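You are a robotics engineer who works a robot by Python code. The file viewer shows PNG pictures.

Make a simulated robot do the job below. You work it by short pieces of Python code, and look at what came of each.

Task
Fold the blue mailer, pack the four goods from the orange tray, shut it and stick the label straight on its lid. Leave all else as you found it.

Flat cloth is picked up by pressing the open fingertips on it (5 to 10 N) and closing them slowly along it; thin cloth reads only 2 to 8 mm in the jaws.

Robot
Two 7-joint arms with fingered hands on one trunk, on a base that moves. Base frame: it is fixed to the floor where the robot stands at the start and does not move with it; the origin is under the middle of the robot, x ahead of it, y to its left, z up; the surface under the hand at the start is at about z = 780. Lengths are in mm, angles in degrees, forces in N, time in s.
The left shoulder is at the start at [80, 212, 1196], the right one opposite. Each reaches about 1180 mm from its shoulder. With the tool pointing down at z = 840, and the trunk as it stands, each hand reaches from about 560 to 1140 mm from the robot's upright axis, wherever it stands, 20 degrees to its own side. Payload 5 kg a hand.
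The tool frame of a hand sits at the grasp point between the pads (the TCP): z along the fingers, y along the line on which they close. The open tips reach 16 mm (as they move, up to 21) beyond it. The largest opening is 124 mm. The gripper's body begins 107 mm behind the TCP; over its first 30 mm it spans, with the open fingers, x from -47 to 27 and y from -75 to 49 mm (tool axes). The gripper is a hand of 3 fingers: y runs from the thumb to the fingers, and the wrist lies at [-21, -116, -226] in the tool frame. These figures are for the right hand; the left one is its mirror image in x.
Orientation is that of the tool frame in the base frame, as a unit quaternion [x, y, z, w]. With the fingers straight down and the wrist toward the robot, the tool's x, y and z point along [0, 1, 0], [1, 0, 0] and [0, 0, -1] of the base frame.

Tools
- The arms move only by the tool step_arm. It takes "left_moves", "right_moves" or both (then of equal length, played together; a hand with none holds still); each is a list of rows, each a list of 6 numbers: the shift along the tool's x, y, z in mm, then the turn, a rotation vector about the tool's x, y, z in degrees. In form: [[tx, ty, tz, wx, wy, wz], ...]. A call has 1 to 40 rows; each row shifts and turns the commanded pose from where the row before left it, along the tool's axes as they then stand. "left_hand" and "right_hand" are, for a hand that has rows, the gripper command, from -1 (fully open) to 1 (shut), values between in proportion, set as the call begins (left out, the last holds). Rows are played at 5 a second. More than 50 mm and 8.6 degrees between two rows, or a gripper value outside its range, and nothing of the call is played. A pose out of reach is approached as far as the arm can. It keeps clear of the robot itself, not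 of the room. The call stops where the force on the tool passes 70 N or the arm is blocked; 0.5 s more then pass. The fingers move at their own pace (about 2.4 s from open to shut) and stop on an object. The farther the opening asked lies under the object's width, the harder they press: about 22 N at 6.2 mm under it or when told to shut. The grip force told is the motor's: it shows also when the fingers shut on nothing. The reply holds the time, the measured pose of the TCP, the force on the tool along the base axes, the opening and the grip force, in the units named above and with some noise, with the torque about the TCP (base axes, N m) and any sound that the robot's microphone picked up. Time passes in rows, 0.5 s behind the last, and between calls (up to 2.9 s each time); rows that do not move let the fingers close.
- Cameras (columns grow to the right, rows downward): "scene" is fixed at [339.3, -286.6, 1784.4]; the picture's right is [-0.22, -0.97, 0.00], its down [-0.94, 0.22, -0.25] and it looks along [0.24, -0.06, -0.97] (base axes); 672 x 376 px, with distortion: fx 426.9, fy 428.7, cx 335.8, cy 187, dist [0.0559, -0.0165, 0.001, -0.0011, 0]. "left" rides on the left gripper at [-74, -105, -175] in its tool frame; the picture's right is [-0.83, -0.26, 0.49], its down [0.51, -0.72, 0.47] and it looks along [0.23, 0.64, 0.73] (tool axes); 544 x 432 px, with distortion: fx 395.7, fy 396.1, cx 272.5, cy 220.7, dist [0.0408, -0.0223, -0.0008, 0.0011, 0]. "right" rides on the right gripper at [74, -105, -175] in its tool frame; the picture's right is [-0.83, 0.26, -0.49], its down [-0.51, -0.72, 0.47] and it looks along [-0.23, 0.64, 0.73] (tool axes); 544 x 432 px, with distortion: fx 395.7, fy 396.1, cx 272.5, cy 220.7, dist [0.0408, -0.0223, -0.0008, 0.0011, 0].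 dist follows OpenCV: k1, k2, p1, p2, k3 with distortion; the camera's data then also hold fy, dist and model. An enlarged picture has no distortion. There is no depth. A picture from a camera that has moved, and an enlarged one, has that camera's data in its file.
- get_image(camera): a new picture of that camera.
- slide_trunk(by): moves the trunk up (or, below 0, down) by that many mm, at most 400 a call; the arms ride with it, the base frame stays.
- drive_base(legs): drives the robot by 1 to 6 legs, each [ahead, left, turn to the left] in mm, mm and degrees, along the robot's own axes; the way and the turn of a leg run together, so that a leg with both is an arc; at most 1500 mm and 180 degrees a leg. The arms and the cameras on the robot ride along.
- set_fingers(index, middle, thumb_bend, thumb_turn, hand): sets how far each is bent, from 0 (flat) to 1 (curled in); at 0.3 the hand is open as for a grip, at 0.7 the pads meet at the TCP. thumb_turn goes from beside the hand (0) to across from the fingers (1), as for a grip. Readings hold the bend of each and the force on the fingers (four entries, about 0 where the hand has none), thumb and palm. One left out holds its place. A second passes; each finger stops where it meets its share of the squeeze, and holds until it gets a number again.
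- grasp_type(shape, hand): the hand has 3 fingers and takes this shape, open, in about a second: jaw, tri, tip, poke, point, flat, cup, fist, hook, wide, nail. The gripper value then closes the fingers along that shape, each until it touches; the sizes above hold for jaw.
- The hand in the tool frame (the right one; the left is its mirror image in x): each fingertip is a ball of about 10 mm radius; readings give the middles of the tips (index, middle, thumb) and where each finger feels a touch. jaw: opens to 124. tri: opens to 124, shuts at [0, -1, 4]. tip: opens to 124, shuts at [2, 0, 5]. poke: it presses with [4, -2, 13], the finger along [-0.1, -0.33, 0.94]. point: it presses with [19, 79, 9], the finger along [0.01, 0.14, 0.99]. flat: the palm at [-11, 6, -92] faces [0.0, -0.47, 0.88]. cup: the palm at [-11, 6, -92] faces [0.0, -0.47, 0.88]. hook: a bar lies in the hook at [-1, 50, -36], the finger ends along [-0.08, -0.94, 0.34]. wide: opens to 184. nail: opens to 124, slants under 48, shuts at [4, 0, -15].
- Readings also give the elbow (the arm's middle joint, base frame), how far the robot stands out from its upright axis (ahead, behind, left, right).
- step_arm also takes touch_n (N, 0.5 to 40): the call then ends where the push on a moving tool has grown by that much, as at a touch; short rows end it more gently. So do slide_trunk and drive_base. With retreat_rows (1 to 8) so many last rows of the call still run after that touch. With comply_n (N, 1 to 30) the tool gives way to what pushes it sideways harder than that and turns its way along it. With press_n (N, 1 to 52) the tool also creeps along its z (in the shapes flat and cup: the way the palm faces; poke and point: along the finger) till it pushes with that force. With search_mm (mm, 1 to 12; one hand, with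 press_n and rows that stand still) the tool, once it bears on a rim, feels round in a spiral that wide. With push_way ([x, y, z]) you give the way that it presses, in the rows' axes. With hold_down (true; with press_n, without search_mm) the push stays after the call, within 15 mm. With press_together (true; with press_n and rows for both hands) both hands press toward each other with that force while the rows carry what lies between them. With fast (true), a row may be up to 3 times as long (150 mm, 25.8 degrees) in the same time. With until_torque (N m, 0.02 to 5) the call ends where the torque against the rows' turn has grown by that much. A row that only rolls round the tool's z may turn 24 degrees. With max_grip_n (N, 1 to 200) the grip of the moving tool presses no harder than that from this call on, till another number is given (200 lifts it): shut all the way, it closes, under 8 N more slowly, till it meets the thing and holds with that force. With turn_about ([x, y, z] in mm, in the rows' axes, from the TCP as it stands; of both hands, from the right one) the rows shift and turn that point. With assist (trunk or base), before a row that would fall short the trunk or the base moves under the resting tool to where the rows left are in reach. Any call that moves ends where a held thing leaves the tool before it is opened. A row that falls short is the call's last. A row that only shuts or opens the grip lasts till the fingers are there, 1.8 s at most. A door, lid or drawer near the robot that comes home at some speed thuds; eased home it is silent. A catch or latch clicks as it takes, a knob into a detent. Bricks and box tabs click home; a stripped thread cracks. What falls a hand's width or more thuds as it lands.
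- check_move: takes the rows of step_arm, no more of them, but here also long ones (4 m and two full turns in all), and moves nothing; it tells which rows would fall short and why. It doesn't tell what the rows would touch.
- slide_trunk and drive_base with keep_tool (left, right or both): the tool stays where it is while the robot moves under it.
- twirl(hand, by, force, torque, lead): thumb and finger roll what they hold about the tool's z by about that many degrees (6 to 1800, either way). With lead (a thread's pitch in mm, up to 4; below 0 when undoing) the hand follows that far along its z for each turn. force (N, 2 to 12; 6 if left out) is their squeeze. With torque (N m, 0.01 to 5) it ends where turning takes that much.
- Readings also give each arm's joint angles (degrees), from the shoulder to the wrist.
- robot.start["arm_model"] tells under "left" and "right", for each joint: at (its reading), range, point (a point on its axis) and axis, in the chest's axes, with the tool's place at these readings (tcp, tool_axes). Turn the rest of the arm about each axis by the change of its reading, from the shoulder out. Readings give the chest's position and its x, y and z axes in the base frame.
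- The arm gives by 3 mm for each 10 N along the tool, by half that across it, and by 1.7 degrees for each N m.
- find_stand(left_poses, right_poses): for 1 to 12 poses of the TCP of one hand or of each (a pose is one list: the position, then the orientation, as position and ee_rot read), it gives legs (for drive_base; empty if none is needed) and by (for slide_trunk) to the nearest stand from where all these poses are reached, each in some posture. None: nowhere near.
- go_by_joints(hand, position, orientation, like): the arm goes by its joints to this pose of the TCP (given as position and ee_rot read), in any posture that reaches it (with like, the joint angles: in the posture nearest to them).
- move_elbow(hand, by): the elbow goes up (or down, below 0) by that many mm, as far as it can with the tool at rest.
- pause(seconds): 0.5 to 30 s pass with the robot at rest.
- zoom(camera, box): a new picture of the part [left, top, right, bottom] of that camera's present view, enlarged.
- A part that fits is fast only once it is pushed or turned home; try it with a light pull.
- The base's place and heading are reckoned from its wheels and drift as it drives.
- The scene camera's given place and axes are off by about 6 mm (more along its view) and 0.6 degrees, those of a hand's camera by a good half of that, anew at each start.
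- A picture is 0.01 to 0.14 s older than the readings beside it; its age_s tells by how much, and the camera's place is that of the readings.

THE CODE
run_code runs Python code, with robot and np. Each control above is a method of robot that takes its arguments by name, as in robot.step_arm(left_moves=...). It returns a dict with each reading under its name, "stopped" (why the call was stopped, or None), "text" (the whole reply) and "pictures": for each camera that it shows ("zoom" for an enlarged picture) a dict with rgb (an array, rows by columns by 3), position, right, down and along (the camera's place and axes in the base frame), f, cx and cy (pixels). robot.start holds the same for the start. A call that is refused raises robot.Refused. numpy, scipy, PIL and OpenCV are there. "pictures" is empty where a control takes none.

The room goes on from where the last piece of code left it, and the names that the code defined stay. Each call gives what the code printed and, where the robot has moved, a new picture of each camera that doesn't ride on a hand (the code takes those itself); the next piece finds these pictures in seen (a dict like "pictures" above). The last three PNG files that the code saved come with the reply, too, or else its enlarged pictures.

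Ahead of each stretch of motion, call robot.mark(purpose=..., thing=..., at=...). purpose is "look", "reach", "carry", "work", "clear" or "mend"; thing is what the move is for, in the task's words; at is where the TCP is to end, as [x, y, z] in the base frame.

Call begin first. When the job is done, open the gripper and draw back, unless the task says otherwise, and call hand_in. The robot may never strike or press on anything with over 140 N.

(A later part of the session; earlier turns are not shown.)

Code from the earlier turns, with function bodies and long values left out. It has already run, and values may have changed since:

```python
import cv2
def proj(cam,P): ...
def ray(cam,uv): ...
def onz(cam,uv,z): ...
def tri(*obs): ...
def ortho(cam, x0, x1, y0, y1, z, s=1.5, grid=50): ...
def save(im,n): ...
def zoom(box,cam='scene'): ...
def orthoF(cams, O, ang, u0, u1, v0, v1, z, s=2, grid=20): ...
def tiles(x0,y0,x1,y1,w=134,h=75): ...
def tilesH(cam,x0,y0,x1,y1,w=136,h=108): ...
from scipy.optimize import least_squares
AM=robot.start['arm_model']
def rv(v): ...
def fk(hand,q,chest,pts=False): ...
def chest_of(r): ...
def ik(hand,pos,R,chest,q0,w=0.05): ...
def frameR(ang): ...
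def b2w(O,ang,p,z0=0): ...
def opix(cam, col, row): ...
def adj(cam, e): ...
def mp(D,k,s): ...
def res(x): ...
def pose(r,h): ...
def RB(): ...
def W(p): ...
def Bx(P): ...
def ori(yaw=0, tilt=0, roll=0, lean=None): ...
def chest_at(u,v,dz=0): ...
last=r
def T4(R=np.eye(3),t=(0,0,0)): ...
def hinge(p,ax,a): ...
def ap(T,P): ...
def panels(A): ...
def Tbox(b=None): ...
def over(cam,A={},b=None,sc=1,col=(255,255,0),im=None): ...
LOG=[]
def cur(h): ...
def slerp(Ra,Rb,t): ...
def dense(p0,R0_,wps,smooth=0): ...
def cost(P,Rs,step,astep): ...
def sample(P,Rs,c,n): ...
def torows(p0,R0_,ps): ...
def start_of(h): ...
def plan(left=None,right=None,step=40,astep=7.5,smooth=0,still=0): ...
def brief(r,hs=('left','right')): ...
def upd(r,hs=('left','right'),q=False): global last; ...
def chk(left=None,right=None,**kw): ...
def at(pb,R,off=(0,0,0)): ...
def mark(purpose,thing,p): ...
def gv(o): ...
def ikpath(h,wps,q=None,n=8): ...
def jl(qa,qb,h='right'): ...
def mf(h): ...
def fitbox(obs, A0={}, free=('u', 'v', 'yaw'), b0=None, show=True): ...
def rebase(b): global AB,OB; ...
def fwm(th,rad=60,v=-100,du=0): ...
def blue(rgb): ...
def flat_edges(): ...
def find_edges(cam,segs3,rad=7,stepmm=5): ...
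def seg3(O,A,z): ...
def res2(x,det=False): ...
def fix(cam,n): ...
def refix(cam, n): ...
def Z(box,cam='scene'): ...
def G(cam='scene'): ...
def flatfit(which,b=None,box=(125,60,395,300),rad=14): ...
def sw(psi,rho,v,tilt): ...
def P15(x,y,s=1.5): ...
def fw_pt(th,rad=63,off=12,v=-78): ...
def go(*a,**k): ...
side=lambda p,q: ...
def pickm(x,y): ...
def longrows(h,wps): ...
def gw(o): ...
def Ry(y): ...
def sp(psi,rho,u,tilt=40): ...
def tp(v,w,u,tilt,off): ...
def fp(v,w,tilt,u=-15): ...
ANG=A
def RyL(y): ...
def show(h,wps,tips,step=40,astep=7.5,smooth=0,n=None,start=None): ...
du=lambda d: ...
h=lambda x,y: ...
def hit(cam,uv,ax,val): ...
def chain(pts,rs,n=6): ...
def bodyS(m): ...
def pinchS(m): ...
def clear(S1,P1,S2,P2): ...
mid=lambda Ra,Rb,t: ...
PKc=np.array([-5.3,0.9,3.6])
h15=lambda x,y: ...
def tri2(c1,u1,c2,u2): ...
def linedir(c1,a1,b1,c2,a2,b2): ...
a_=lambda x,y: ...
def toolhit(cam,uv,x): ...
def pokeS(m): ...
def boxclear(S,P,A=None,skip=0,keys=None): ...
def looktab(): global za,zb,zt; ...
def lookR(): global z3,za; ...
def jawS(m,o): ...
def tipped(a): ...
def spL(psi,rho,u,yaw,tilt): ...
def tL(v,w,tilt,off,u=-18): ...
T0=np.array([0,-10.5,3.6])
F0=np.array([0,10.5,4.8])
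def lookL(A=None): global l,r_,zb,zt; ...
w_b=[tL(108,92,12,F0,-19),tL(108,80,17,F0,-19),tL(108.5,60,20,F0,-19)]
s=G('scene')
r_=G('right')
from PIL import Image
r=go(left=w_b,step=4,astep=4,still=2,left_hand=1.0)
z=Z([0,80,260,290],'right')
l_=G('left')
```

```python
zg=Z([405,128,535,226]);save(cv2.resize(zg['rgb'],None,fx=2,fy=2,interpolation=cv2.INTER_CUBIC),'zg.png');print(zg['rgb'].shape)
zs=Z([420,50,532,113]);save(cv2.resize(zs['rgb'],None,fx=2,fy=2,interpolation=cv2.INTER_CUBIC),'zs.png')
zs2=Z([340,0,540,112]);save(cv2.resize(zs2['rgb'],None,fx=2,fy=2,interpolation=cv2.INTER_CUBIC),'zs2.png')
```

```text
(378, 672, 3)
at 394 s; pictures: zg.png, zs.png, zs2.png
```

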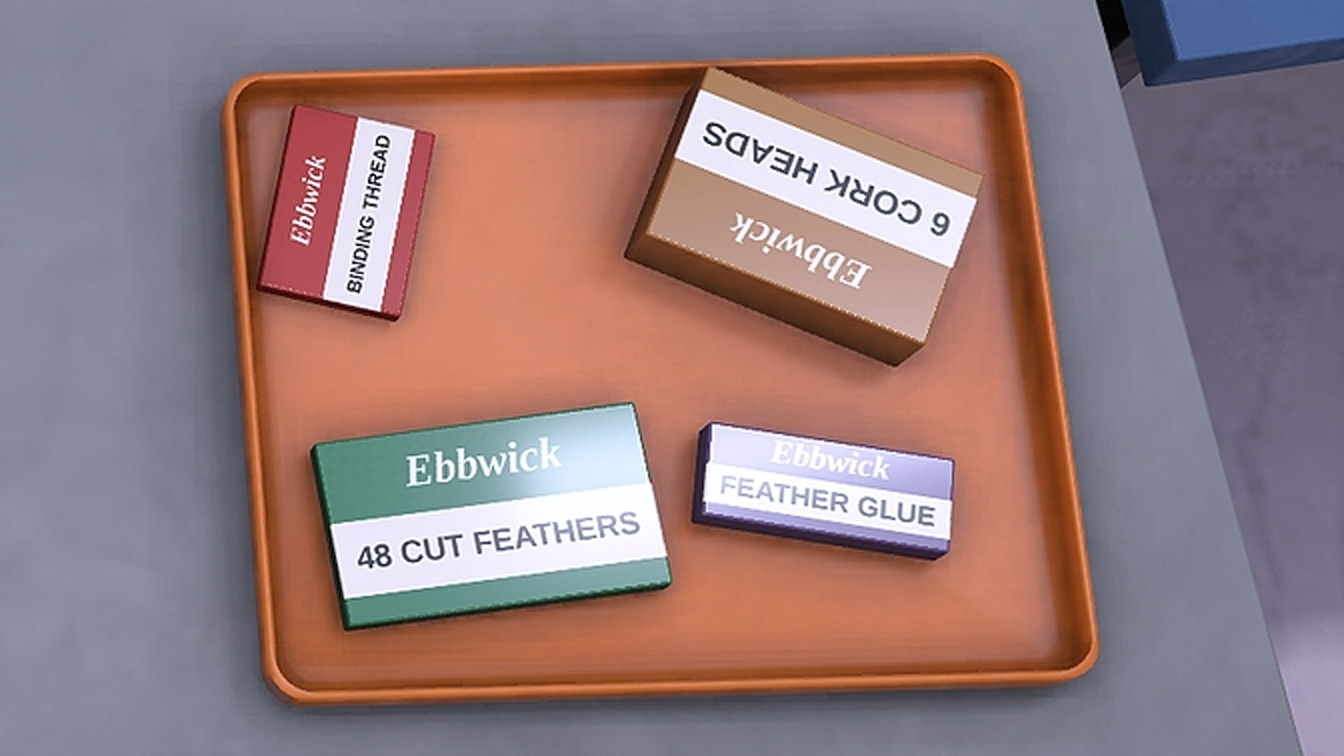

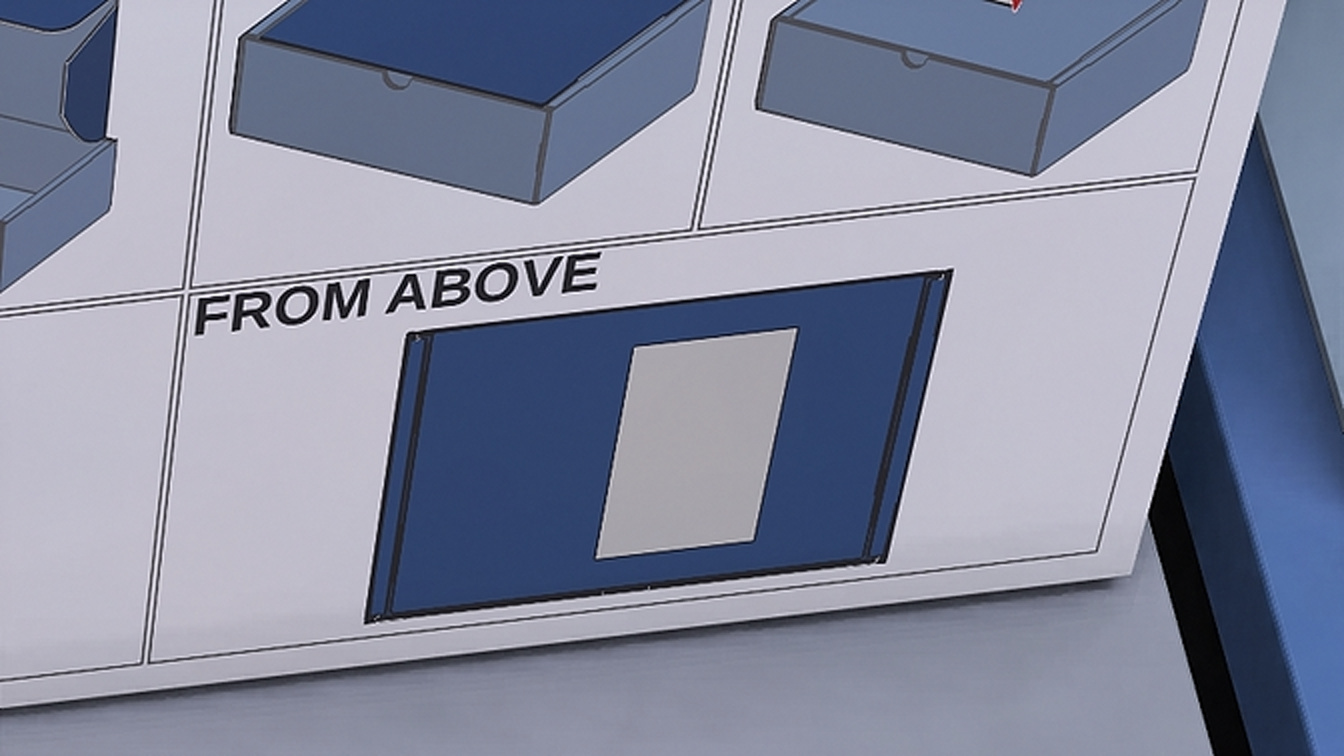

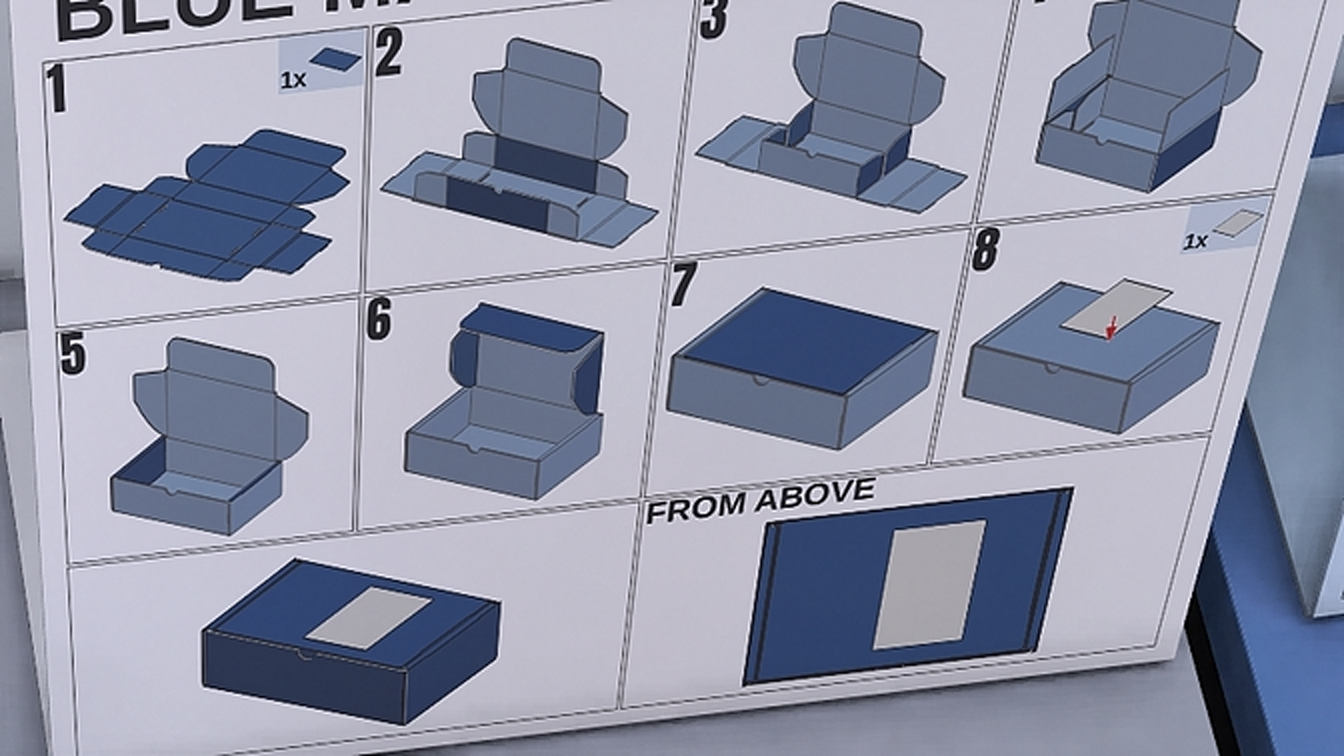

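```python
obsG={
'brown':dict(top=[(711,68),(983,176),(924,343),(645,234)],bot={0:(692,90),2:(896,365),3:(625,256)}),
'green':dict(top=[(316,444),(633,403),(671,584),(347,626)],bot={0:(311,448),2:(667,590),3:(344,631)}),
'purple':dict(top=[(711,423),(956,459),(948,551),(705,515)],bot={0:(700,429),2:(936,559),3:(693,522)}),
'red':dict(top=[(436,133),(401,316),(260,284),(297,104)],bot={1:(397,321),2:(257,290)})}
def cub(x,z0=3):
    u,v,a,L,Wd,H=x;R=frameR(a)
    c=np.array([[Wd/2,L/2],[Wd/2,-L/2],[-Wd/2,-L/2],[-Wd/2,L/2]])
    return [[W(np.array([u,v,0])+R@np.array([p[0],p[1],w])) for p in c] for w in (z0+H,z0)]
GD={}
for k,o in obsG.items():
    T=[hit(zg,h(*p),2,30) for p in o['top']];c=np.mean(T,0);d=T[0]-T[3]
    def f(x):
        t,b=cub(x);return np.concatenate([proj(zg,t[i])-h(*p) for i,p in enumerate(o['top'])]+[proj(zg,b[i])-h(*p) for i,p in o['bot'].items()])
    s_=least_squares(f,[c[0],c[1],np.degrees(np.arctan2(d[1],d[0])),80,50,30]);GD[k]=s_.x
    print(k,s_.x.round(1),W([s_.x[0],s_.x[1],0]).round(0),np.abs(s_.fun).max().round(1))
print('tray',[hit(zg,h(*p),2,20).tolist() for p in [(226,80),(1018,56),(1098,675),(272,702)]])
print('tray floor edge',[hit(zg,h(*p),2,3).tolist() for p in [(250,110),(1000,88),(1068,655),(290,678)]])
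Hm=cv2.getPerspectiveTransform(np.float32([(407,333),(953,269),(885,562),(366,623)]),np.float32([(77.5,124),(77.5,-124),(-77.5,-124),(-77.5,124)]))
print('label on sheet',cv2.perspectiveTransform(np.float32([[(634,347),(798,326),(754,541),(596,560),(626,590)]]),Hm).round(1))
print(last['left_joints'] if 'left_joints' in last else [k for k in last], )
```

```text
brown [ 244.7 -483.6  -17.4   89.1   59.9   21.6] [ 585. -701.  781.] 1.1
green [ 139.3 -392.9   13.7  100.    58.     5.9] [ 516. -581.  781.] 0.8
purple [ 158.2 -493.8   -2.6   74.5   29.6   10.4] [ 500. -682.  781.] 0.8
red [ 233.1 -343.3  -97.    61.8   44.6    5.9] [ 620. -565.  781.] 0.4
tray [[267.4, -300.6, 20.0], [302.8, -547.1, 20.0], [106.9, -572.7, 20.0], [71.2, -327.9, 20.0]]
tray floor edge [[264.9, -311.2, 3.0], [298.7, -548.1, 3.0], [116.2, -570.7, 3.0], [82.6, -335.6, 3.0]]
label on sheet [[[ 56.4  17.5]
  [ 57.3 -57.3]
  [-56.8 -57.7]
  [-57.1  17.3]
  [-76.1   0. ]]]
['stopped', 'text', 'clock', 'left_position', 'left_ee_rot', 'left_contact_force', 'left_mean force', 'left_ft_torque', 'left_opening', 'left_finger_force', 'left_shape', 'left_bend', 'left_finger forces', 'left_fingertips', 'left_touch', 'left_joint angles', 'left_elbow', 'right_position', 'right_ee_rot', 'right_contact_force', 'right_mean force', 'right_ft_torque', 'right_opening', 'right_finger_force', 'right_shape', 'right_bend', 'right_finger forces', 'right_fingertips', 'right_touch', 'right_joint angles', 'right_elbow', "left joints allow a turn about the tool's z of", 'trunk travel left (down, up)', 'robot x, y, heading', 'stands out', 'chest position', 'chest axes', 'pictures']
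at 394 s; pictures: none, as the robot has not moved
```

```python
za=Z([405,133,517,196]);zb=Z([415,165,527,228])
def crop(c,P,half=60,sc=6):
    uv=proj(c,P);x,y=int(uv[0])-half,int(uv[1])-half
    im=cv2.copyMakeBorder(c['rgb'],200,200,200,200,cv2.BORDER_CONSTANT)[y+200:y+200+2*half,x+200:x+200+2*half]
    return cv2.resize(im,None,fx=sc,fy=sc,interpolation=cv2.INTER_LANCZOS4),(x,y)
ims=[];org={}
for k,c,i in(('red',za,2),('brown',za,3),('green',zb,3),('purple',zb,3),('red',za,1),('green',zb,2)):
    im,o=crop(c,cub(GD[k])[0][i],36,6);ims.append(im);org[k,i]=o
save(np.vstack([np.hstack(ims[:3]),np.hstack(ims[3:])]),'c.png');print(org)
print(last['right_joint angles'],last['left_joint angles'],last['robot x, y, heading'],last['chest position'],last['right_elbow'],last['left_elbow'],last['trunk travel left (down, up)'])
```

```text
{('red', 2): (32, 154), ('brown', 3): (332, 115), ('green', 3): (41, 229), ('purple', 3): (317, 142), ('red', 1): (142, 179), ('green', 2): (292, 197)}
[-56.5, 136.5, 54.8, 106.6, -3.3, -12.2, 115.9] [117.6, 51.6, -107.9, 97.9, -33.7, 38.7, 100.1] [-148.6, 113.7, -20.9] [-93.1, 90.8, 1207.6] [84.6, -534.8, 1196.4] [433.8, 493.9, 1172.2] [-393.0, 171.0]
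at 394 s; pictures: c.png
```

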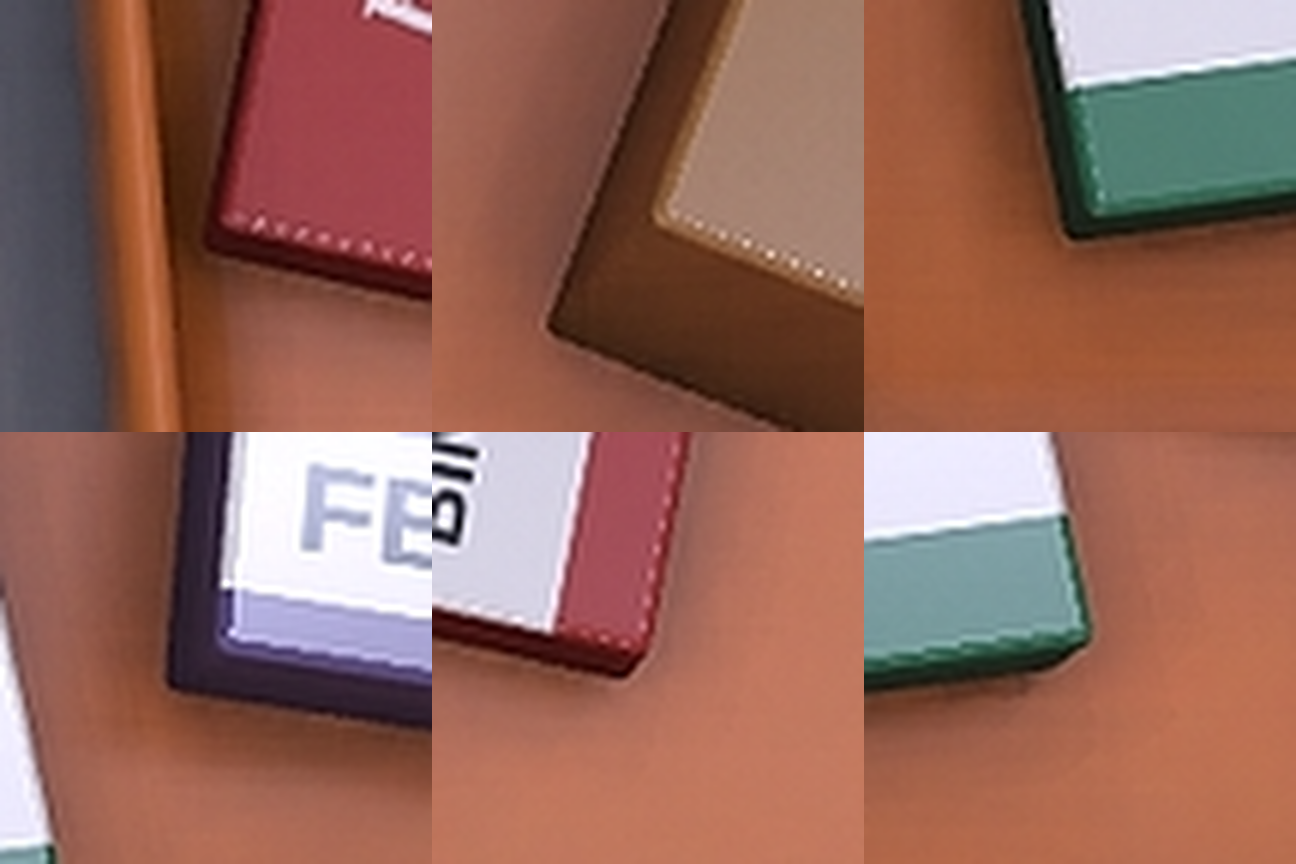

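```python
seen_=set()
for r in LOG:
    for hh in('left','right'):
        k=(r[hh+'_shape'],round(r[hh+'_opening']/3))
        if k in seen_ or r[hh+'_shape'] not in('jaw','wide','tri','tip'): continue
        seen_.add(k);print(hh[0],r[hh+'_shape'],r[hh+'_opening'],r[hh+'_fingertips'],r[hh+'_bend'],round(max(r[hh+'_finger forces'])))
print(AM['right']['range'])
for k,x in GD.items():
    yaw=x[2] if k!='red' else x[2]+180
    p,R=at([x[0],x[1],22],ori(yaw))
    for q0 in([55,50,-35,120,20,-70,50],last['right_joint angles']):
        q,e=ik('right',p,R,chest_of(last),np.array(q0,float));_,_,J=fk('right',q,chest_of(last),True);print(k,q.round(0),round(e,1),Bx(J[3]).round(0))
```

```text
l jaw 123.6 [[-8.9, 71.7, 4.4], [16.6, 71.8, 5.0], [0.4, -71.3, 2.9]] [0.3, 0.3, 0.3, 0.97] 0
l jaw 17.5 [[-9.0, 14.1, 4.8], [14.8, 16.1, 4.9], [-1.3, -24.0, 4.6]] [0.66, 0.66, 0.62, 1.0] 0
l jaw 4.0 [[-8.0, 11.9, 5.1], [14.8, 10.4, 4.9], [0.0, -13.1, 3.7]] [0.69, 0.69, 0.69, 1.0] 0
l jaw 5.8 [[-8.0, 11.9, 5.1], [14.8, 10.4, 4.9], [-1.5, -12.4, 3.5]] [0.69, 0.69, 0.68, 1.0] 18
l jaw 114.7 [[-9.2, 69.0, 3.4], [14.4, 68.8, 3.8], [-5.3, -68.5, 4.2]] [0.32, 0.32, 0.33, 0.95] 0
l jaw 69.9 [[-8.3, 65.0, 5.6], [15.8, 27.4, 5.0], [-0.4, -39.6, 3.8]] [0.33, 0.59, 0.49, 1.0] 0
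l jaw 46.2 [[-8.3, 65.0, 5.6], [15.8, 11.8, 5.4], [0.4, -24.6, 4.4]] [0.33, 0.69, 0.62, 1.0] 0
l jaw 1.5 [[-9.2, 10.9, 5.1], [16.0, 10.9, 4.8], [4.0, -11.6, 4.7]] [0.69, 0.69, 0.7, 1.0] 22
r wide 176.0 [[10.1, 100.1, -18.2], [-15.1, 98.0, -16.4], [-1.9, -100.5, -17.2]] [0.16, 0.18, 0.0, 1.0] 0
r wide 183.9 [[9.5, 100.6, -19.0], [-15.4, 101.8, -18.4], [-0.5, -102.5, -19.8]] [0.15, 0.16, 0.0, 1.0] 0
r wide 124.8 [[9.6, 71.2, 3.8], [-15.7, 72.5, 4.6], [0.8, -71.9, 1.9]] [0.3, 0.3, 0.33, 0.97] 0
r wide 117.3 [[8.5, 70.2, 4.3], [-15.7, 72.5, 4.6], [0.4, -72.9, 2.2]] [0.3, 0.3, 0.34, 0.97] 1
r wide 33.9 [[7.7, 25.2, 3.1], [-16.2, 12.0, 3.0], [-0.1, -22.9, 0.6]] [0.62, 0.7, 0.58, 1.0] 1
r wide 86.6 [[8.0, 52.9, 5.0], [-15.9, 49.3, 4.6], [-1.4, -56.0, 3.7]] [0.42, 0.45, 0.41, 0.99] 2
r wide 61.2 [[8.0, 40.4, 4.4], [-16.3, 41.6, 5.0], [-0.3, -41.5, 3.2]] [0.5, 0.5, 0.5, 1.0] 1
r wide 61.8 [[8.0, 40.4, 4.4], [-16.3, 41.6, 5.0], [-0.3, -41.5, 3.2]] [0.5, 0.5, 0.5, 1.0] 1
r wide 68.2 [[7.5, 44.0, 4.5], [-16.1, 44.2, 4.9], [-0.3, -45.0, 2.5]] [0.48, 0.48, 0.49, 1.0] 0
r wide 28.4 [[7.7, 24.2, 5.3], [-16.4, 23.8, 4.7], [0.7, -26.5, 4.3]] [0.61, 0.61, 0.61, 1.0] 10
r wide 36.9 [[7.7, 28.3, 5.1], [-16.0, 27.8, 5.0], [-0.3, -30.0, 4.3]] [0.59, 0.58, 0.58, 1.0] 0
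r wide 67.0 [[8.3, 43.9, 4.6], [-16.0, 43.8, 4.2], [0.3, -45.8, 4.1]] [0.48, 0.48, 0.48, 1.0] 0
r wide 45.4 [[8.7, 32.4, 4.8], [-16.5, 33.5, 5.0], [0.0, -33.7, 3.7]] [0.55, 0.55, 0.55, 1.0] 0
r wide 46.6 [[8.4, 32.9, 5.2], [-15.4, 33.8, 4.8], [-0.6, -33.9, 3.7]] [0.55, 0.55, 0.55, 1.0] 13
l jaw 120.1 [[-8.0, 68.9, 4.4], [15.7, 70.9, 3.6], [0.8, -73.1, 2.4]] [0.31, 0.3, 0.26, 0.97] 1
l wide 173.7 [[-8.3, 93.9, -13.5], [16.4, 94.9, -11.1], [-0.1, -100.7, -16.8]] [0.19, 0.2, 0.0, 1.0] 2
l wide 165.9 [[-8.9, 88.3, -9.3], [15.4, 88.3, -6.9], [-0.2, -92.8, -10.9]] [0.22, 0.23, 0.0, 1.0] 2
r wide 18.3 [[8.2, 14.3, 4.5], [-14.9, 17.4, 3.1], [0.2, -13.2, 1.4]] [0.67, 0.66, 0.65, 1.0] 9
r wide 15.4 [[8.2, 14.3, 4.1], [-16.2, 16.0, 3.2], [0.3, -11.7, 1.8]] [0.68, 0.67, 0.66, 1.0] 16
l wide 155.1 [[-7.2, 86.2, -6.1], [15.1, 83.9, -4.2], [0.4, -87.9, -7.6]] [0.24, 0.25, 0.0, 1.0] 3
l wide 150.2 [[-7.9, 86.1, -4.9], [15.6, 82.0, -1.4], [-0.5, -87.9, -7.2]] [0.24, 0.26, 0.0, 1.0] 3
r wide 29.5 [[8.4, 21.9, 3.5], [-15.9, 22.8, 5.0], [-1.0, -21.4, 1.7]] [0.63, 0.61, 0.6, 1.0] 1
r wide 25.0 [[7.9, 24.1, 5.1], [-15.9, 21.3, 5.7], [-0.5, -24.4, 4.5]] [0.61, 0.62, 0.62, 1.0] 1
r wide 12.8 [[8.0, 13.7, 3.7], [-15.7, 15.5, 4.3], [0.0, -12.0, 2.0]] [0.69, 0.67, 0.67, 1.0] 6
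r wide 21.9 [[8.7, 19.8, 4.6], [-15.6, 19.8, 5.0], [0.3, -21.0, 3.5]] [0.63, 0.63, 0.63, 1.0] 0
r wide 0.5 [[8.3, 6.0, 3.9], [-15.5, 7.2, 2.1], [0.1, -9.0, 3.0]] [0.71, 0.71, 0.71, 1.0] 20
l wide 5.3 [[-8.6, 14.0, 4.8], [16.3, 13.2, 5.5], [-0.7, -13.7, 3.7]] [0.67, 0.68, 0.68, 1.0] 2
l wide 57.6 [[-9.1, 36.1, 4.4], [15.6, 38.5, 4.9], [-0.7, -39.4, 3.8]] [0.52, 0.51, 0.51, 1.0] 2
l wide 41.5 [[-7.6, 29.1, 4.6], [15.2, 33.2, 4.4], [-0.1, -29.3, 3.3]] [0.57, 0.56, 0.58, 1.0] 2
l wide 3.8 [[-7.9, 13.2, 6.8], [16.0, 13.8, 6.6], [-0.8, -10.1, 3.0]] [0.66, 0.67, 0.68, 1.0] 19
[[-66.0, 170.0], [-23.0, 147.0], [-147.0, 147.0], [2.0, 144.0], [-164.0, 164.0], [-115.0, 115.0], [-172.0, 172.0]]
brown [ 84.  36. -33.  56.  35. -63.  20.] 0.1 [-313. -446.  207.]
brown [-63. 135.  71.  56.  76. -39.  40.] 0.3 [-293. -494.  385.]
green [ 71.  45. -30.  81.  55. -65.  -2.] 0.1 [-401. -504.  174.]
green [-34. 144.  15.  81. -10.   7. 140.] 0.2 [-286. -457.  556.]
purple [ 73.  46. -29.  72.  49. -64.   7.] 0.1 [-398. -513.  189.]
purple [-36. 144.  10.  72. -20.   7. 164.] 0.4 [-284. -459.  544.]
red [ 105.   17.  -13.    9.   53.  -89. -102.] 18.4 [-198. -318.  329.]
red [-63. 144.  68.  42. -35.  64.  85.] 49.0 [-249. -438.  382.]
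at 394 s; pictures: none, as the robot has not moved
```

```python
ch=chest_of(last);qR=np.array(last['right_joint angles']);qL=np.array(last['left_joint angles'])
def tryp(name,hh,P,qs):
    for q0 in qs:
        q,e=ik(hh,P[0],P[1],ch,np.array(q0,float),0.02);_,_,J=fk(hh,q,ch,True);print('%-10s'%name,q.round(0),round(e,1),'elbow',Bx(J[3]).round(0),'wrist',Bx(J[5]).round(0))
QN=[60,45,-30,100,40,-65,20]
for n,P in [('lift',at([0,-40,170],ori(20,8))),('pre',at([130,-390,130],ori(14))),('placeL',at([0,47,25],ori(0))),('placeR',at([0,-50,25],ori(0))),('flap0',at([108,0,275],ori(0,0))),('flap1',at([70,0,235],ori(0,70))),
            ('wing0',at([140,-165,170],ori(0,0,0,[75,0,0]))),('wing1',at([85,-70,170],ori(0,0,0,[75,0,0]))),('hold',at([0,-100,35],ori(0,0,0,[62,0,0])))]:
    tryp(n,'right',P,[qR,QN])
for n,P in [('holdL',at([0,100,35],ori(0,0,0,[-62,0,0]))),('wing0',at([140,165,170],ori(0,0,0,[-75,0,0]))),('wing1',at([85,70,170],ori(0,0,0,[-75,0,0]))),('close',at([-60,0,130],ori(0,30)))]:
    tryp(n,'left',P,[qL])
qa,_=ik('right',*at([-10,-60,190],ori(20,8)),ch,qR);qb,_=ik('right',*at([110,-390,170],ori(14)),ch,np.array(QN,float))
for t in np.linspace(0,1,9):
    p,R,J=fk('right',qa+(qb-qa)*t,ch,True);print(round(t,2),Bx(p).round(0),(RB().T@R[:,2]).round(2),Bx(J[3]).round(0))
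```

```text
lift       [-27. 144.  44. 120.  45. -38.  89.] 0.0 elbow [-303. -443.  613.] wrist [-130. -110.  377.]
lift       [ 74.  31. -38. 120.  36. -88.  31.] 0.0 elbow [-343. -412.  133.] wrist [-130. -110.  377.]
pre        [-53. 120.  72.  86.  86. -42.  13.] 0.0 elbow [-390. -576.  439.] wrist [  23. -439.  355.]
pre        [ 76.  46. -27.  86.  56. -76.   0.] 0.0 elbow [-387. -514.  203.] wrist [  23. -439.  355.]
placeL     [-63. 144.  73. 114.  40. -65.  92.] 44.9 elbow [-248. -437.  385.] wrist [-127.  -31.  257.]
placeL     [ 66.  17. -46. 110.  12. -96.  47.] 0.0 elbow [-354. -293.   56.] wrist [-116.   26.  250.]
placeR     [-52. 144.  58. 114.  43. -60.  96.] 0.0 elbow [-251. -440.  455.] wrist [-116.  -71.  251.]
placeR     [ 64.  26. -40. 114.  18. -92.  44.] 0.0 elbow [-386. -370.   66.] wrist [-116.  -71.  250.]
flap0      [-53. 144.  90. 102.  62. -74.  68.] 28.8 elbow [-249. -436.  467.] wrist [-25. -55. 494.]
flap0      [  93.   16.  -40.   98.   30. -106.   42.] 0.0 elbow [-223. -296.  227.] wrist [ -8. -21. 500.]
flap1      [-63. 144.  65. 120. -33. -91. 112.] 11.5 elbow [-249. -439.  380.] wrist [-183.  -35.  210.]
flap1      [ 37. -14. -12. 119. -23. -21.   6.] 0.0 elbow [-552.  -49.  -38.] wrist [-181.  -21.  203.]
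wing0      [-63. 126.  68.  83.  25.  26. 139.] 0.0 elbow [-349. -547.  387.] wrist [  24. -388.  208.]
wing0      [ 61.  24.  -4.  83.  86. -63.  26.] 0.0 elbow [-393. -369.   60.] wrist [  24. -388.  208.]
wing1      [-63. 126.  68.  98.  49.  14. 114.] 0.0 elbow [-348. -546.  387.] wrist [ -31. -293.  208.]
wing1      [ 55.  23. -10.  98.  79. -55.  37.] 0.0 elbow [-432. -362.   32.] wrist [ -31. -293.  208.]
hold       [-63. 124.  56. 104.  81.  13.  69.] 0.1 elbow [-371. -562.  381.] wrist [-116. -309.  122.]
hold       [ 42.  31. -12. 104.  74. -51.  30.] 0.0 elbow [-534. -412.   17.] wrist [-116. -309.  122.]
holdL      [ 92.  58. -92. 108.   0.  -7. 141.] 0.0 elbow [-373.  633.  283.] wrist [-116.  309.  122.]
wing0      [108.  56. -98.  90.  14.  15. 146.] 0.0 elbow [-329.  617.  348.] wrist [ 24. 388. 208.]
wing1      [100.  54. -89. 102.  11.   1. 145.] 0.0 elbow [-327.  607.  311.] wrist [-31. 293. 208.]
close      [ 111.   31. -103.  130.    8.  -99.  103.] 0.0 elbow [-203.  452.  342.] wrist [-273.   21.  267.]
0.0 [-10. -60. 190.] [ 0.13  0.05 -0.99] [-326. -444.  648.]
0.12 [  54. -251.  285.] [ 0.3  -0.13 -0.95] [-424. -521.  658.]
0.25 [  50. -430.  348.] [ 0.34 -0.26 -0.91] [-518. -582.  628.]
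0.38 [  10. -569.  359.] [ 0.29 -0.31 -0.9 ] [-588. -625.  561.]
0.5 [ -28. -652.  318.] [ 0.22 -0.28 -0.93] [-624. -647.  471.]
0.62 [ -37. -668.  251.] [ 0.14 -0.19 -0.97] [-617. -648.  374.]
0.75 [  -8. -622.  188.] [ 0.08 -0.08 -0.99] [-569. -627.  290.]
0.88 [  49. -524.  156.] [ 0.02 -0.01 -1.  ] [-490. -586.  234.]
1.0 [ 110. -390.  170.] [ 0. -0. -1.] [-393. -526.  216.]
at 394 s; pictures: none, as the robot has not moved
```

```python
for r in LOG:
    for hh in('left','right'):
        if r[hh+'_shape']=='wide' and r[hh+'_opening']>128:
            p,R=pose(r,hh);print(r['clock'],hh[0],r[hh+'_opening'],r[hh+'_finger_force'],r[hh+'_finger forces'],r.get(hh+'_touch'),r[hh+'_fingertips'],Bx(p).round(0),(RB().T@R[:,2]).round(2),(RB().T@R[:,1]).round(2))
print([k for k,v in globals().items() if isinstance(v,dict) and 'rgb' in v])
```

```text
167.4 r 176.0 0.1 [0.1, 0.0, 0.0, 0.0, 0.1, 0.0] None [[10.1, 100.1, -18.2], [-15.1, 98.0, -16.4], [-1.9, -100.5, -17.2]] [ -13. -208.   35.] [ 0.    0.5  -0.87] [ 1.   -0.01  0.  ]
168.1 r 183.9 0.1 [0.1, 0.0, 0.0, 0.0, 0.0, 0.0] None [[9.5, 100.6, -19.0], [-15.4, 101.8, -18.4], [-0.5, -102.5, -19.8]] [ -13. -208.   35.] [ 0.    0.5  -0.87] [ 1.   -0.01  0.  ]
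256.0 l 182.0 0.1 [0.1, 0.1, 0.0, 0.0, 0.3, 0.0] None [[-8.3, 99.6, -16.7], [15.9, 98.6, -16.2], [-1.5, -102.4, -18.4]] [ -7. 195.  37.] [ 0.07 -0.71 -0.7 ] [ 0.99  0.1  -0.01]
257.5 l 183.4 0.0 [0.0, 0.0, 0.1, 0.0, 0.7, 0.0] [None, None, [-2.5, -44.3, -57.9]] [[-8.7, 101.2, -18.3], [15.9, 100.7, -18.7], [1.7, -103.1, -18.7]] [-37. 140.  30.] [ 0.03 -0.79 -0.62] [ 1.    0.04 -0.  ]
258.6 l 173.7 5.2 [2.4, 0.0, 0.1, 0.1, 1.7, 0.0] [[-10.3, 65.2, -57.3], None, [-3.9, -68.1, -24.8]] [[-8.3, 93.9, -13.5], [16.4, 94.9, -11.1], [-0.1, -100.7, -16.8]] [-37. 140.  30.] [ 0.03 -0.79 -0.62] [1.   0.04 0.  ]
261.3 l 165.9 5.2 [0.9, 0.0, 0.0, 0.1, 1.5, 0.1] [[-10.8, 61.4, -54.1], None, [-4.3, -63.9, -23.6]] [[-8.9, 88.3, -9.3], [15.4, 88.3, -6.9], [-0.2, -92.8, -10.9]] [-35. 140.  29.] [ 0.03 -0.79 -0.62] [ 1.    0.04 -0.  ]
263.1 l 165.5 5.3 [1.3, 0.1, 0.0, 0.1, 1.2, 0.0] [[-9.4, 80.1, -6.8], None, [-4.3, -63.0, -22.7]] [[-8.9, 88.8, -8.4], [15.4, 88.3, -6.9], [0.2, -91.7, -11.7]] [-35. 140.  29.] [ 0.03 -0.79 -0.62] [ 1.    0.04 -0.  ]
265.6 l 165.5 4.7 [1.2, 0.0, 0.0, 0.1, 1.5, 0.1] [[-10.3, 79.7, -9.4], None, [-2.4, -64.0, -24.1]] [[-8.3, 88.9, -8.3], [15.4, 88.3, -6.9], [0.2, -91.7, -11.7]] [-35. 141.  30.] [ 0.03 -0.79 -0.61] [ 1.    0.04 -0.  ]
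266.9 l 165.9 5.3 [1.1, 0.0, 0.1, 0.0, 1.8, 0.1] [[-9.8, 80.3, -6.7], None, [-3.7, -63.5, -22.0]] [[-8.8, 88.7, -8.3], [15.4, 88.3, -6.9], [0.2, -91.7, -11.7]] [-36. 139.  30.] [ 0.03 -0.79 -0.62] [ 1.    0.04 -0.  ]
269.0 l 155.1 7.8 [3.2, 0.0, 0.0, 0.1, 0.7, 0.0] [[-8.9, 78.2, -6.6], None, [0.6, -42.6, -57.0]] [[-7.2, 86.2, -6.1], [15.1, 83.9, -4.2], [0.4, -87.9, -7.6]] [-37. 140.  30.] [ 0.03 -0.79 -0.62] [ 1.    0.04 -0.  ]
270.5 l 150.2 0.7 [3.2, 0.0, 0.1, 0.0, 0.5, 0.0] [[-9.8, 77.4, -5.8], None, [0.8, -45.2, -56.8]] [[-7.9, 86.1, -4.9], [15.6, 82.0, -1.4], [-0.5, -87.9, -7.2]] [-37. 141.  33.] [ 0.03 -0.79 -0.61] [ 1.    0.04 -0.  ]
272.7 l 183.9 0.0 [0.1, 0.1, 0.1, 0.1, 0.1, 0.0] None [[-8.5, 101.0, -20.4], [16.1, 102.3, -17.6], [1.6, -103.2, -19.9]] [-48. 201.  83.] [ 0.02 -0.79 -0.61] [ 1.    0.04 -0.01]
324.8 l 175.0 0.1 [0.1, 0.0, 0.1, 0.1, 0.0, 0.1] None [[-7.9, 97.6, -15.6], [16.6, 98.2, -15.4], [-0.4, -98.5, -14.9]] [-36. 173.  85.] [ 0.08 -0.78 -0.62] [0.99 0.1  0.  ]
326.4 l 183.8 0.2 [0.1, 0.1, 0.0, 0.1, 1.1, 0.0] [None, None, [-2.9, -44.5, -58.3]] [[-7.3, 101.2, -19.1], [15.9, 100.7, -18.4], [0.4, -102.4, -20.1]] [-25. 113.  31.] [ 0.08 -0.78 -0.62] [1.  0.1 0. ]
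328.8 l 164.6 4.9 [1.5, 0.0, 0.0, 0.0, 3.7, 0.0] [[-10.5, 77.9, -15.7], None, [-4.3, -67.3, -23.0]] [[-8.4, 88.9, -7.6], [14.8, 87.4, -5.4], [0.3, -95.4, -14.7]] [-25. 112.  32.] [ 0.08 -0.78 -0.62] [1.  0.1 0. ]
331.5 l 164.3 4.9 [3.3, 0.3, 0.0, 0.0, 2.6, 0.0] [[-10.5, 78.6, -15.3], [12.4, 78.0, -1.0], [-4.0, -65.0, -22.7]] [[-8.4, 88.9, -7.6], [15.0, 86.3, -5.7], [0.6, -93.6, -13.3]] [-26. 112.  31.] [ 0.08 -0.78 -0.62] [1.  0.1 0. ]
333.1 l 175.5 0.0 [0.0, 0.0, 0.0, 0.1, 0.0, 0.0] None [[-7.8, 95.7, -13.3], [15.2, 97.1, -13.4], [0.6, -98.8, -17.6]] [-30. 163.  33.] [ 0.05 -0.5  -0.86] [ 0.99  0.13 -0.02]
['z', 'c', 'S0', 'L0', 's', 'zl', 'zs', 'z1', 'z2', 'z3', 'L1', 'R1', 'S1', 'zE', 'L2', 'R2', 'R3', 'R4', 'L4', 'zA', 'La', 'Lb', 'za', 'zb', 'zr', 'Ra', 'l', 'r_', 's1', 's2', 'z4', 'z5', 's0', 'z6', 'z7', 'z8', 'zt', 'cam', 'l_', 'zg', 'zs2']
at 394 s; pictures: none, as the robot has not moved
```

```python
PL=cur('left')
for v,o,yaw,tl in((44,68,0,0),(35,68,0,0),(28,68,0,0),(35,68,10,0),(35,68,20,0),(-54,70,0,0)):
    for u in(0,-8):
        P=at([u,v,20],ori(yaw,tl));print(u,v,yaw,clear(jawS(1,o),P,pinchS(-1),PL),boxclear(jawS(1,o),P,keys=['F','B','Lid','bR','bL','Flap']))
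for end in([235,-484,150],[200,-484,170],[200,-520,170]):
  for start,yw,tl in(([-10,-60,190],20,8),([0,-200,170],10,5),([40,-300,150],0,0)):
    qa,e=ik('right',*at(start,ori(yw,tl)),ch,qR);qb,e2=ik('right',*at(end,ori(-17)),ch,np.array(QN,float))
    pts=np.array([Bx(fk('right',qa+(qb-qa)*t,ch)[0]) for t in np.linspace(0,1,21)]);a,b=np.array(start),np.array(end)
    tt=np.clip((pts-a)@(b-a)/((b-a)@(b-a)),0,1);print(start,end,qa.round(0),round(e,1),'dev',np.linalg.norm(pts-a-tt[:,None]*(b-a),axis=1).max().round(0),'minw',pts[:,2].min().round(0),'minv',pts[:,1].min().round(0))
```

```text
0 44 0 (np.float64(13.5), array([ -10.,   -6., -117.]), array([ 16.,  45., -48.])) {'F': (-8, 47), 'B': (4, 29), 'Lid': (9, 29), 'bL': (50, 11), 'Flap': (92, 54)}
-8 44 0 (np.float64(13.4), array([ -10.,  -19., -120.]), array([ -9.,  45., -48.])) {'F': (-15, 46), 'B': (12, 29), 'Lid': (16, 29), 'bL': (50, 11), 'Flap': (97, 54)}
0 35 0 (np.float64(22.4), array([ -10.,   -6., -117.]), array([ 16.,  45., -48.])) {'F': (-8, 47), 'B': (4, 11), 'Lid': (9, 29), 'bL': (59, 11), 'Flap': (92, 54)}
-8 35 0 (np.float64(22.3), array([ -10.,  -19., -120.]), array([ -9.,  45., -48.])) {'F': (-15, 46), 'B': (12, 29), 'Lid': (16, 29), 'bL': (59, 11), 'Flap': (97, 54)}
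0 28 0 (np.float64(29.3), array([ -10.,  -32., -122.]), array([ -9.,  45., -48.])) {'F': (-8, 47), 'B': (4, 29), 'Lid': (9, 29), 'bL': (66, 13), 'Flap': (92, 54)}
-8 28 0 (np.float64(29.2), array([ -10.,  -19., -120.]), array([ -9.,  45., -48.])) {'F': (-15, 46), 'B': (12, 11), 'Lid': (16, 11), 'bL': (66, 11), 'Flap': (97, 54)}
0 35 10 (np.float64(22.1), array([ -10.,    7., -115.]), array([ 16.,  45., -48.])) {'F': (-7, 47), 'B': (2, 29), 'Lid': (8, 29), 'bL': (48, 11), 'Flap': (91, 54)}
-8 35 10 (np.float64(21.1), array([ -10.,   20., -112.]), array([ 16.,  45., -48.])) {'F': (-14, 46), 'B': (10, 29), 'Lid': (14, 29), 'bL': (48, 11), 'Flap': (96, 54)}
0 35 20 (np.float64(20.1), array([ -10.,   20., -112.]), array([ 16.,  45., -48.])) {'F': (-4, 47), 'B': (2, 29), 'Lid': (8, 29), 'bL': (37, 11), 'Flap': (90, 54)}
-8 35 20 (np.float64(17.6), array([ -10.,   20., -112.]), array([ 16.,  45., -48.])) {'F': (-11, 46), 'B': (10, 29), 'Lid': (15, 29), 'bL': (37, 11), 'Flap': (96, 54)}
0 -54 0 (np.float64(90.4), array([  74., -105., -175.]), array([ -9.,  42., -58.])) {'F': (-8, 47), 'B': (3, 11), 'Lid': (8, 29), 'bR': (33, 29), 'Flap': (92, 54)}
-8 -54 0 (np.float64(95.5), array([  74., -105., -175.]), array([ -9.,  42., -58.])) {'F': (-16, 46), 'B': (11, 11), 'Lid': (15, 11), 'bR': (33, 31), 'Flap': (97, 54)}
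[-10, -60, 190] [235, -484, 150] [-21. 144.  39. 122.  46. -35.  91.] 0.1 dev 462.0 minw 117.0 minv -832.0
[0, -200, 170] [235, -484, 150] [-11. 144.  19. 120.  42. -25.  99.] 0.1 dev 444.0 minw 117.0 minv -826.0
[40, -300, 150] [235, -484, 150] [-12. 144.  13. 109.  63. -20.  84.] 0.2 dev 459.0 minw 98.0 minv -842.0
[-10, -60, 190] [200, -484, 170] [-21. 144.  39. 122.  46. -35.  91.] 0.1 dev 410.0 minw 144.0 minv -795.0
[0, -200, 170] [200, -484, 170] [-11. 144.  19. 120.  42. -25.  99.] 0.1 dev 393.0 minw 144.0 minv -791.0
[40, -300, 150] [200, -484, 170] [-12. 144.  13. 109.  63. -20.  84.] 0.2 dev 406.0 minw 124.0 minv -807.0
[-10, -60, 190] [200, -520, 170] [-21. 144.  39. 122.  46. -35.  91.] 0.1 dev 404.0 minw 147.0 minv -815.0
[0, -200, 170] [200, -520, 170] [-11. 144.  19. 120.  42. -25.  99.] 0.1 dev 386.0 minw 147.0 minv -813.0
[40, -300, 150] [200, -520, 170] [-12. 144.  13. 109.  63. -20.  84.] 0.2 dev 396.0 minw 129.0 minv -826.0
at 394 s; pictures: none, as the robot has not moved
```

```python
for u,v,w,o in((0,18,20,64),(15,18,20,64),(28,24,20,64),(20,22,20,64),(5,-40,30,66),(5,-36,30,66),(5,-36,20,64),(15,26,30,66)):
    for yaw in(90,80):
        P=at([u,v,w],ori(yaw));print(u,v,w,yaw,clear(jawS(1,o),P,pinchS(-1),PL)[0],boxclear(jawS(1,o),P,keys=['F','B','Lid','bR','aR','bL','WR']))
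tryp('y90','right',at([15,18,20],ori(90)),[QN]);tryp('y90','right',at([5,-40,30],ori(90)),[QN])
for end in([100,-400,150],[40,-420,160]):
  for start,yw,tl in(([-20,-200,170],10,5),([-60,-300,170],10,5),([-100,-400,170],10,5)):
   for q0 in(qR,np.array([-63,115,70,110,60,-30,40.])):
    qa,e=ik('right',*at(start,ori(yw,tl)),ch,q0);qb,e2=ik('right',*at(end,ori(14)),ch,np.array([90,60,-50,100,50,-60,0.]))
    pts=np.array([Bx(fk('right',qa+(qb-qa)*t,ch)[0]) for t in np.linspace(0,1,21)]);a,b=np.array(start),np.array(end)
    tt=np.clip((pts-a)@(b-a)/((b-a)@(b-a)),0,1);print(start,end,qa.round(0),qb.round(0),round(e,1),'dev',np.linalg.norm(pts-a-tt[:,None]*(b-a),axis=1).max().round(0),'minw',pts[:,2].min().round(0),'minv',pts[:,1].min().round(0))
print([ (r['clock'],r['right_joint angles']) for r in LOG if r['clock']>215][::4])
```

```text
0 18 20 90 5.4 {'bL': (23, 11), 'Lid': (32, 71), 'WR': (34, 71), 'B': (50, 23), 'aR': (51, 47)}
0 18 20 80 4.3 {'bL': (22, 11), 'B': (41, 23), 'Lid': (42, 54), 'F': (47, 47), 'aR': (52, 47)}
15 18 20 90 5.7 {'Lid': (17, 71), 'WR': (20, 71), 'bL': (23, 11), 'B': (35, 23), 'aR': (51, 47)}
15 18 20 80 9.8 {'bL': (22, 11), 'B': (26, 23), 'Lid': (27, 54), 'WR': (38, 71), 'aR': (52, 47)}
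28 24 20 90 7.1 {'Lid': (5, 71), 'WR': (10, 71), 'bL': (17, 11), 'B': (22, 23), 'aR': (57, 47)}
28 24 20 80 15.0 {'B': (13, 23), 'Lid': (15, 54), 'bL': (16, 11), 'WR': (27, 71), 'aR': (58, 47)}
20 22 20 90 4.0 {'Lid': (12, 71), 'WR': (16, 71), 'bL': (19, 11), 'B': (30, 23), 'aR': (55, 47)}
20 22 20 80 10.1 {'bL': (18, 11), 'B': (21, 23), 'Lid': (23, 54), 'WR': (34, 71), 'aR': (56, 47)}
5 -40 30 90 59.4 {'aR': (-3, 46), 'bR': (-3, 46), 'WR': (34, 69), 'Lid': (37, 69), 'B': (46, 23)}
5 -40 30 80 59.3 {'aR': (-2, 46), 'bR': (-2, 46), 'B': (37, 23), 'Lid': (37, 29), 'WR': (51, 69)}
5 -36 30 90 55.4 {'aR': (1, 46), 'bR': (1, 46), 'WR': (33, 69), 'Lid': (36, 69), 'B': (46, 23)}
5 -36 30 80 55.3 {'aR': (1, 46), 'bR': (2, 46), 'B': (37, 23), 'Lid': (37, 29), 'WR': (51, 69)}
5 -36 20 90 57.8 {'aR': (-2, 47), 'bR': (-2, 47), 'WR': (30, 70), 'Lid': (34, 69), 'B': (45, 23)}
5 -36 20 80 57.7 {'aR': (-1, 47), 'bR': (-1, 47), 'B': (36, 23), 'Lid': (37, 54), 'WR': (48, 70)}
15 26 30 90 -4.3 {'bL': (14, 11), 'Lid': (21, 71), 'WR': (26, 71), 'B': (36, 23), 'aR': (60, 47)}
15 26 30 80 1.8 {'bL': (13, 11), 'B': (27, 23), 'Lid': (27, 29), 'WR': (43, 71), 'aR': (61, 47)}
y90        [ 75.  22. -41.  89.  74. -86. -48.] 0.0 elbow [-312. -340.  116.] wrist [ 36. -98. 245.]
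y90        [ 74.  27. -38.  92.  77. -88. -50.] 0.0 elbow [-332. -379.  120.] wrist [  26. -156.  255.]
[-20, -200, 170] [100, -400, 150] [ -9. 144.  17. 123.  39. -25. 103.] [ 86.  59. -47.  91.  68. -66.   8.] 0.1 dev 311.0 minw 134.0 minv -658.0
[-20, -200, 170] [100, -400, 150] [-52. 116.  76. 123.  54. -57.  60.] [ 86.  59. -47.  91.  68. -66.   8.] 0.0 dev 280.0 minw 117.0 minv -619.0
[-60, -300, 170] [100, -400, 150] [  1. 143.  -1. 125.  15. -15. 122.] [ 86.  59. -47.  91.  68. -66.   8.] 0.0 dev 313.0 minw 131.0 minv -667.0
[-60, -300, 170] [100, -400, 150] [-52. 103.  76. 125.  59. -52.  47.] [ 86.  59. -47.  91.  68. -66.   8.] 0.0 dev 250.0 minw 107.0 minv -583.0
[-100, -400, 170] [100, -400, 150] [ 10. 136. -14. 124.   4.  -8. 122.] [ 86.  59. -47.  91.  68. -66.   8.] 0.1 dev 261.0 minw 125.0 minv -658.0
[-100, -400, 170] [100, -400, 150] [-53.  91.  79. 124.  68. -48.  31.] [ 86.  59. -47.  91.  68. -66.   8.] 0.0 dev 171.0 minw 92.0 minv -566.0
[-20, -200, 170] [40, -420, 160] [ -9. 144.  17. 123.  39. -25. 103.] [ 84.  68. -47.  99.  72. -64.  10.] 0.1 dev 244.0 minw 154.0 minv -624.0
[-20, -200, 170] [40, -420, 160] [-52. 116.  76. 123.  54. -57.  60.] [ 84.  68. -47.  99.  72. -64.  10.] 0.0 dev 198.0 minw 145.0 minv -577.0
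[-60, -300, 170] [40, -420, 160] [  1. 143.  -1. 125.  15. -15. 122.] [ 84.  68. -47.  99.  72. -64.  10.] 0.0 dev 249.0 minw 150.0 minv -637.0
[-60, -300, 170] [40, -420, 160] [-52. 103.  76. 125.  59. -52.  47.] [ 84.  68. -47.  99.  72. -64.  10.] 0.0 dev 171.0 minw 137.0 minv -543.0
[-100, -400, 170] [40, -420, 160] [ 10. 136. -14. 124.   4.  -8. 122.] [ 84.  68. -47.  99.  72. -64.  10.] 0.1 dev 226.0 minw 145.0 minv -631.0
[-100, -400, 170] [40, -420, 160] [-53.  91.  79. 124.  68. -48.  31.] [ 84.  68. -47.  99.  72. -64.  10.] 0.0 dev 125.0 minw 125.0 minv -525.0
[(216.9, [-35.4, 144.9, 39.4, 102.3, 2.3, 31.5, 77.8]), (228.2, [-65.3, 108.2, 56.6, 129.5, 103.7, 8.5, -39.5]), (241.2, [-32.4, 146.5, 32.6, 102.6, -3.6, 29.9, 81.9]), (248.5, [-42.5, 139.6, 46.0, 101.0, -31.5, 33.0, 103.1]), (257.5, [-42.1, 139.6, 45.7, 101.1, -31.6, 33.0, 103.4]), (265.6, [-42.8, 138.4, 45.5, 100.5, -33.1, 34.4, 103.4]), (272.7, [-44.3, 138.3, 45.6, 99.5, -32.5, 34.0, 101.5]), (281.6, [-44.1, 138.2, 45.5, 99.6, -32.5, 34.0, 101.6]), (289.1, [-44.2, 138.2, 45.5, 99.5, -32.5, 34.0, 101.5]), (299.7, [-43.8, 139.0, 46.9, 95.8, -30.7, 38.7, 99.3]), (308.8, [-42.0, 137.9, 49.1, 95.6, -31.2, 43.9, 98.0]), (314.8, [-52.9, 129.8, 62.7, 91.7, -24.4, 52.0, 88.8]), (322.1, [-41.4, 137.2, 48.5, 96.1, -31.2, 42.7, 99.5]), (328.8, [-41.2, 137.1, 48.5, 96.2, -31.3, 42.8, 99.5]), (340.5, [-51.8, 130.9, 57.9, 90.7, -16.6, 49.9, 81.9]), (354.7, [-51.9, 130.3, 57.8, 90.2, -16.4, 50.8, 81.2]), (361.4, [-55.7, 136.7, 53.7, 106.5, -2.4, -11.0, 117.2]), (370.0, [-55.9, 136.7, 54.2, 106.6, -2.7, -11.7, 116.6]), (377.0, [-55.9, 136.6, 54.3, 106.8, -2.8, -11.9, 116.3]), (384.3, [-57.1, 136.5, 55.0, 106.3, -3.5, -12.1, 116.0]), (394.3, [-56.5, 136.5, 54.8, 106.6, -3.3, -12.2, 115.9])]
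at 394 s; pictures: none, as the robot has not moved
```

```python
p0,R0=start_of('right')
wr=[(W([12,-12,60]),R0),at([0,-35,125],ori(28,12,0,[12,0,0])),at([-25,-150,160],ori(18,8,0,[4,0,0])),at([-60,-310,170],ori(10,5))]
chk(right=wr,smooth=2)
mark('reach','goods in the orange tray: green carton',W([139,-393,22]))
r=go(right=wr,smooth=2,step=45)
print(r['right_joint angles'],brief(r,('left',)))
P=at([50,-410,150],ori(14))
qa=np.array(r['right_joint angles']);qb,e2=ik('right',*P,chest_of(r),np.array([84,68,-47,99,72,-64,10.]))
pts=np.array([Bx(fk('right',qa+(qb-qa)*t,chest_of(r))[0]) for t in np.linspace(0,1,11)]);print(qb.round(0),pts.round(0).tolist())
```

```text
every row is in reach
right fingertips at the last pose, as now bent (base frame): [[362.0, -433.0, 944.0], [356.0, -452.0, 948.0], [350.0, -439.0, 946.0]]
t=397.5 stop=None
 R tcp [ -59.3 -309.6  168.4] F [ 0.6 -0.6 -0.6] open 0.0 grip 22.0 ff [0.0, 0.0, 0.0, 0.0, 0.0, 0.0] tips [[-53.1, -302.9, 163.9], [-52.4, -325.1, 166.6], [-62.8, -312.5, 166.4]]
  left_touch: [[-9.7, 7.2, 4.4], [15.2, 7.6, 3.0], [-0.9, -3.6, 5.3]]
  right joints allow a turn about the tool's z of: [130.0, -360.0]
[0.7, 133.8, 3.2, 124.5, 37.2, -18.5, 93.2] t=397.5 stop=None
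 L tcp [-17.2 118.8  68.9] F [-0.7  2.3 16.7] open 4.4 grip 21.7 ff [16.6, 10.1, 0.0, 0.1, 29.1, 0.1] tips [[-27.1, 105.5, 68.1], [-2.1, 103.0, 67.1], [-17.4, 128.2, 61.8]]
  left_touch: [[-9.7, 7.2, 4.4], [15.2, 7.6, 3.0], [-0.9, -3.6, 5.3]]
  right joints allow a turn about the tool's z of: [130.0, -360.0]
[ 83.  66. -48.  99.  71. -63.  11.] [[-59.0, -310.0, 167.0], [-42.0, -397.0, 205.0], [-41.0, -474.0, 227.0], [-48.0, -535.0, 233.0], [-56.0, -576.0, 223.0], [-58.0, -595.0, 203.0], [-52.0, -592.0, 178.0], [-35.0, -569.0, 155.0], [-10.0, -528.0, 141.0], [20.0, -474.0, 139.0], [50.0, -410.0, 150.0]]
at 398 s; pictures: scene
```

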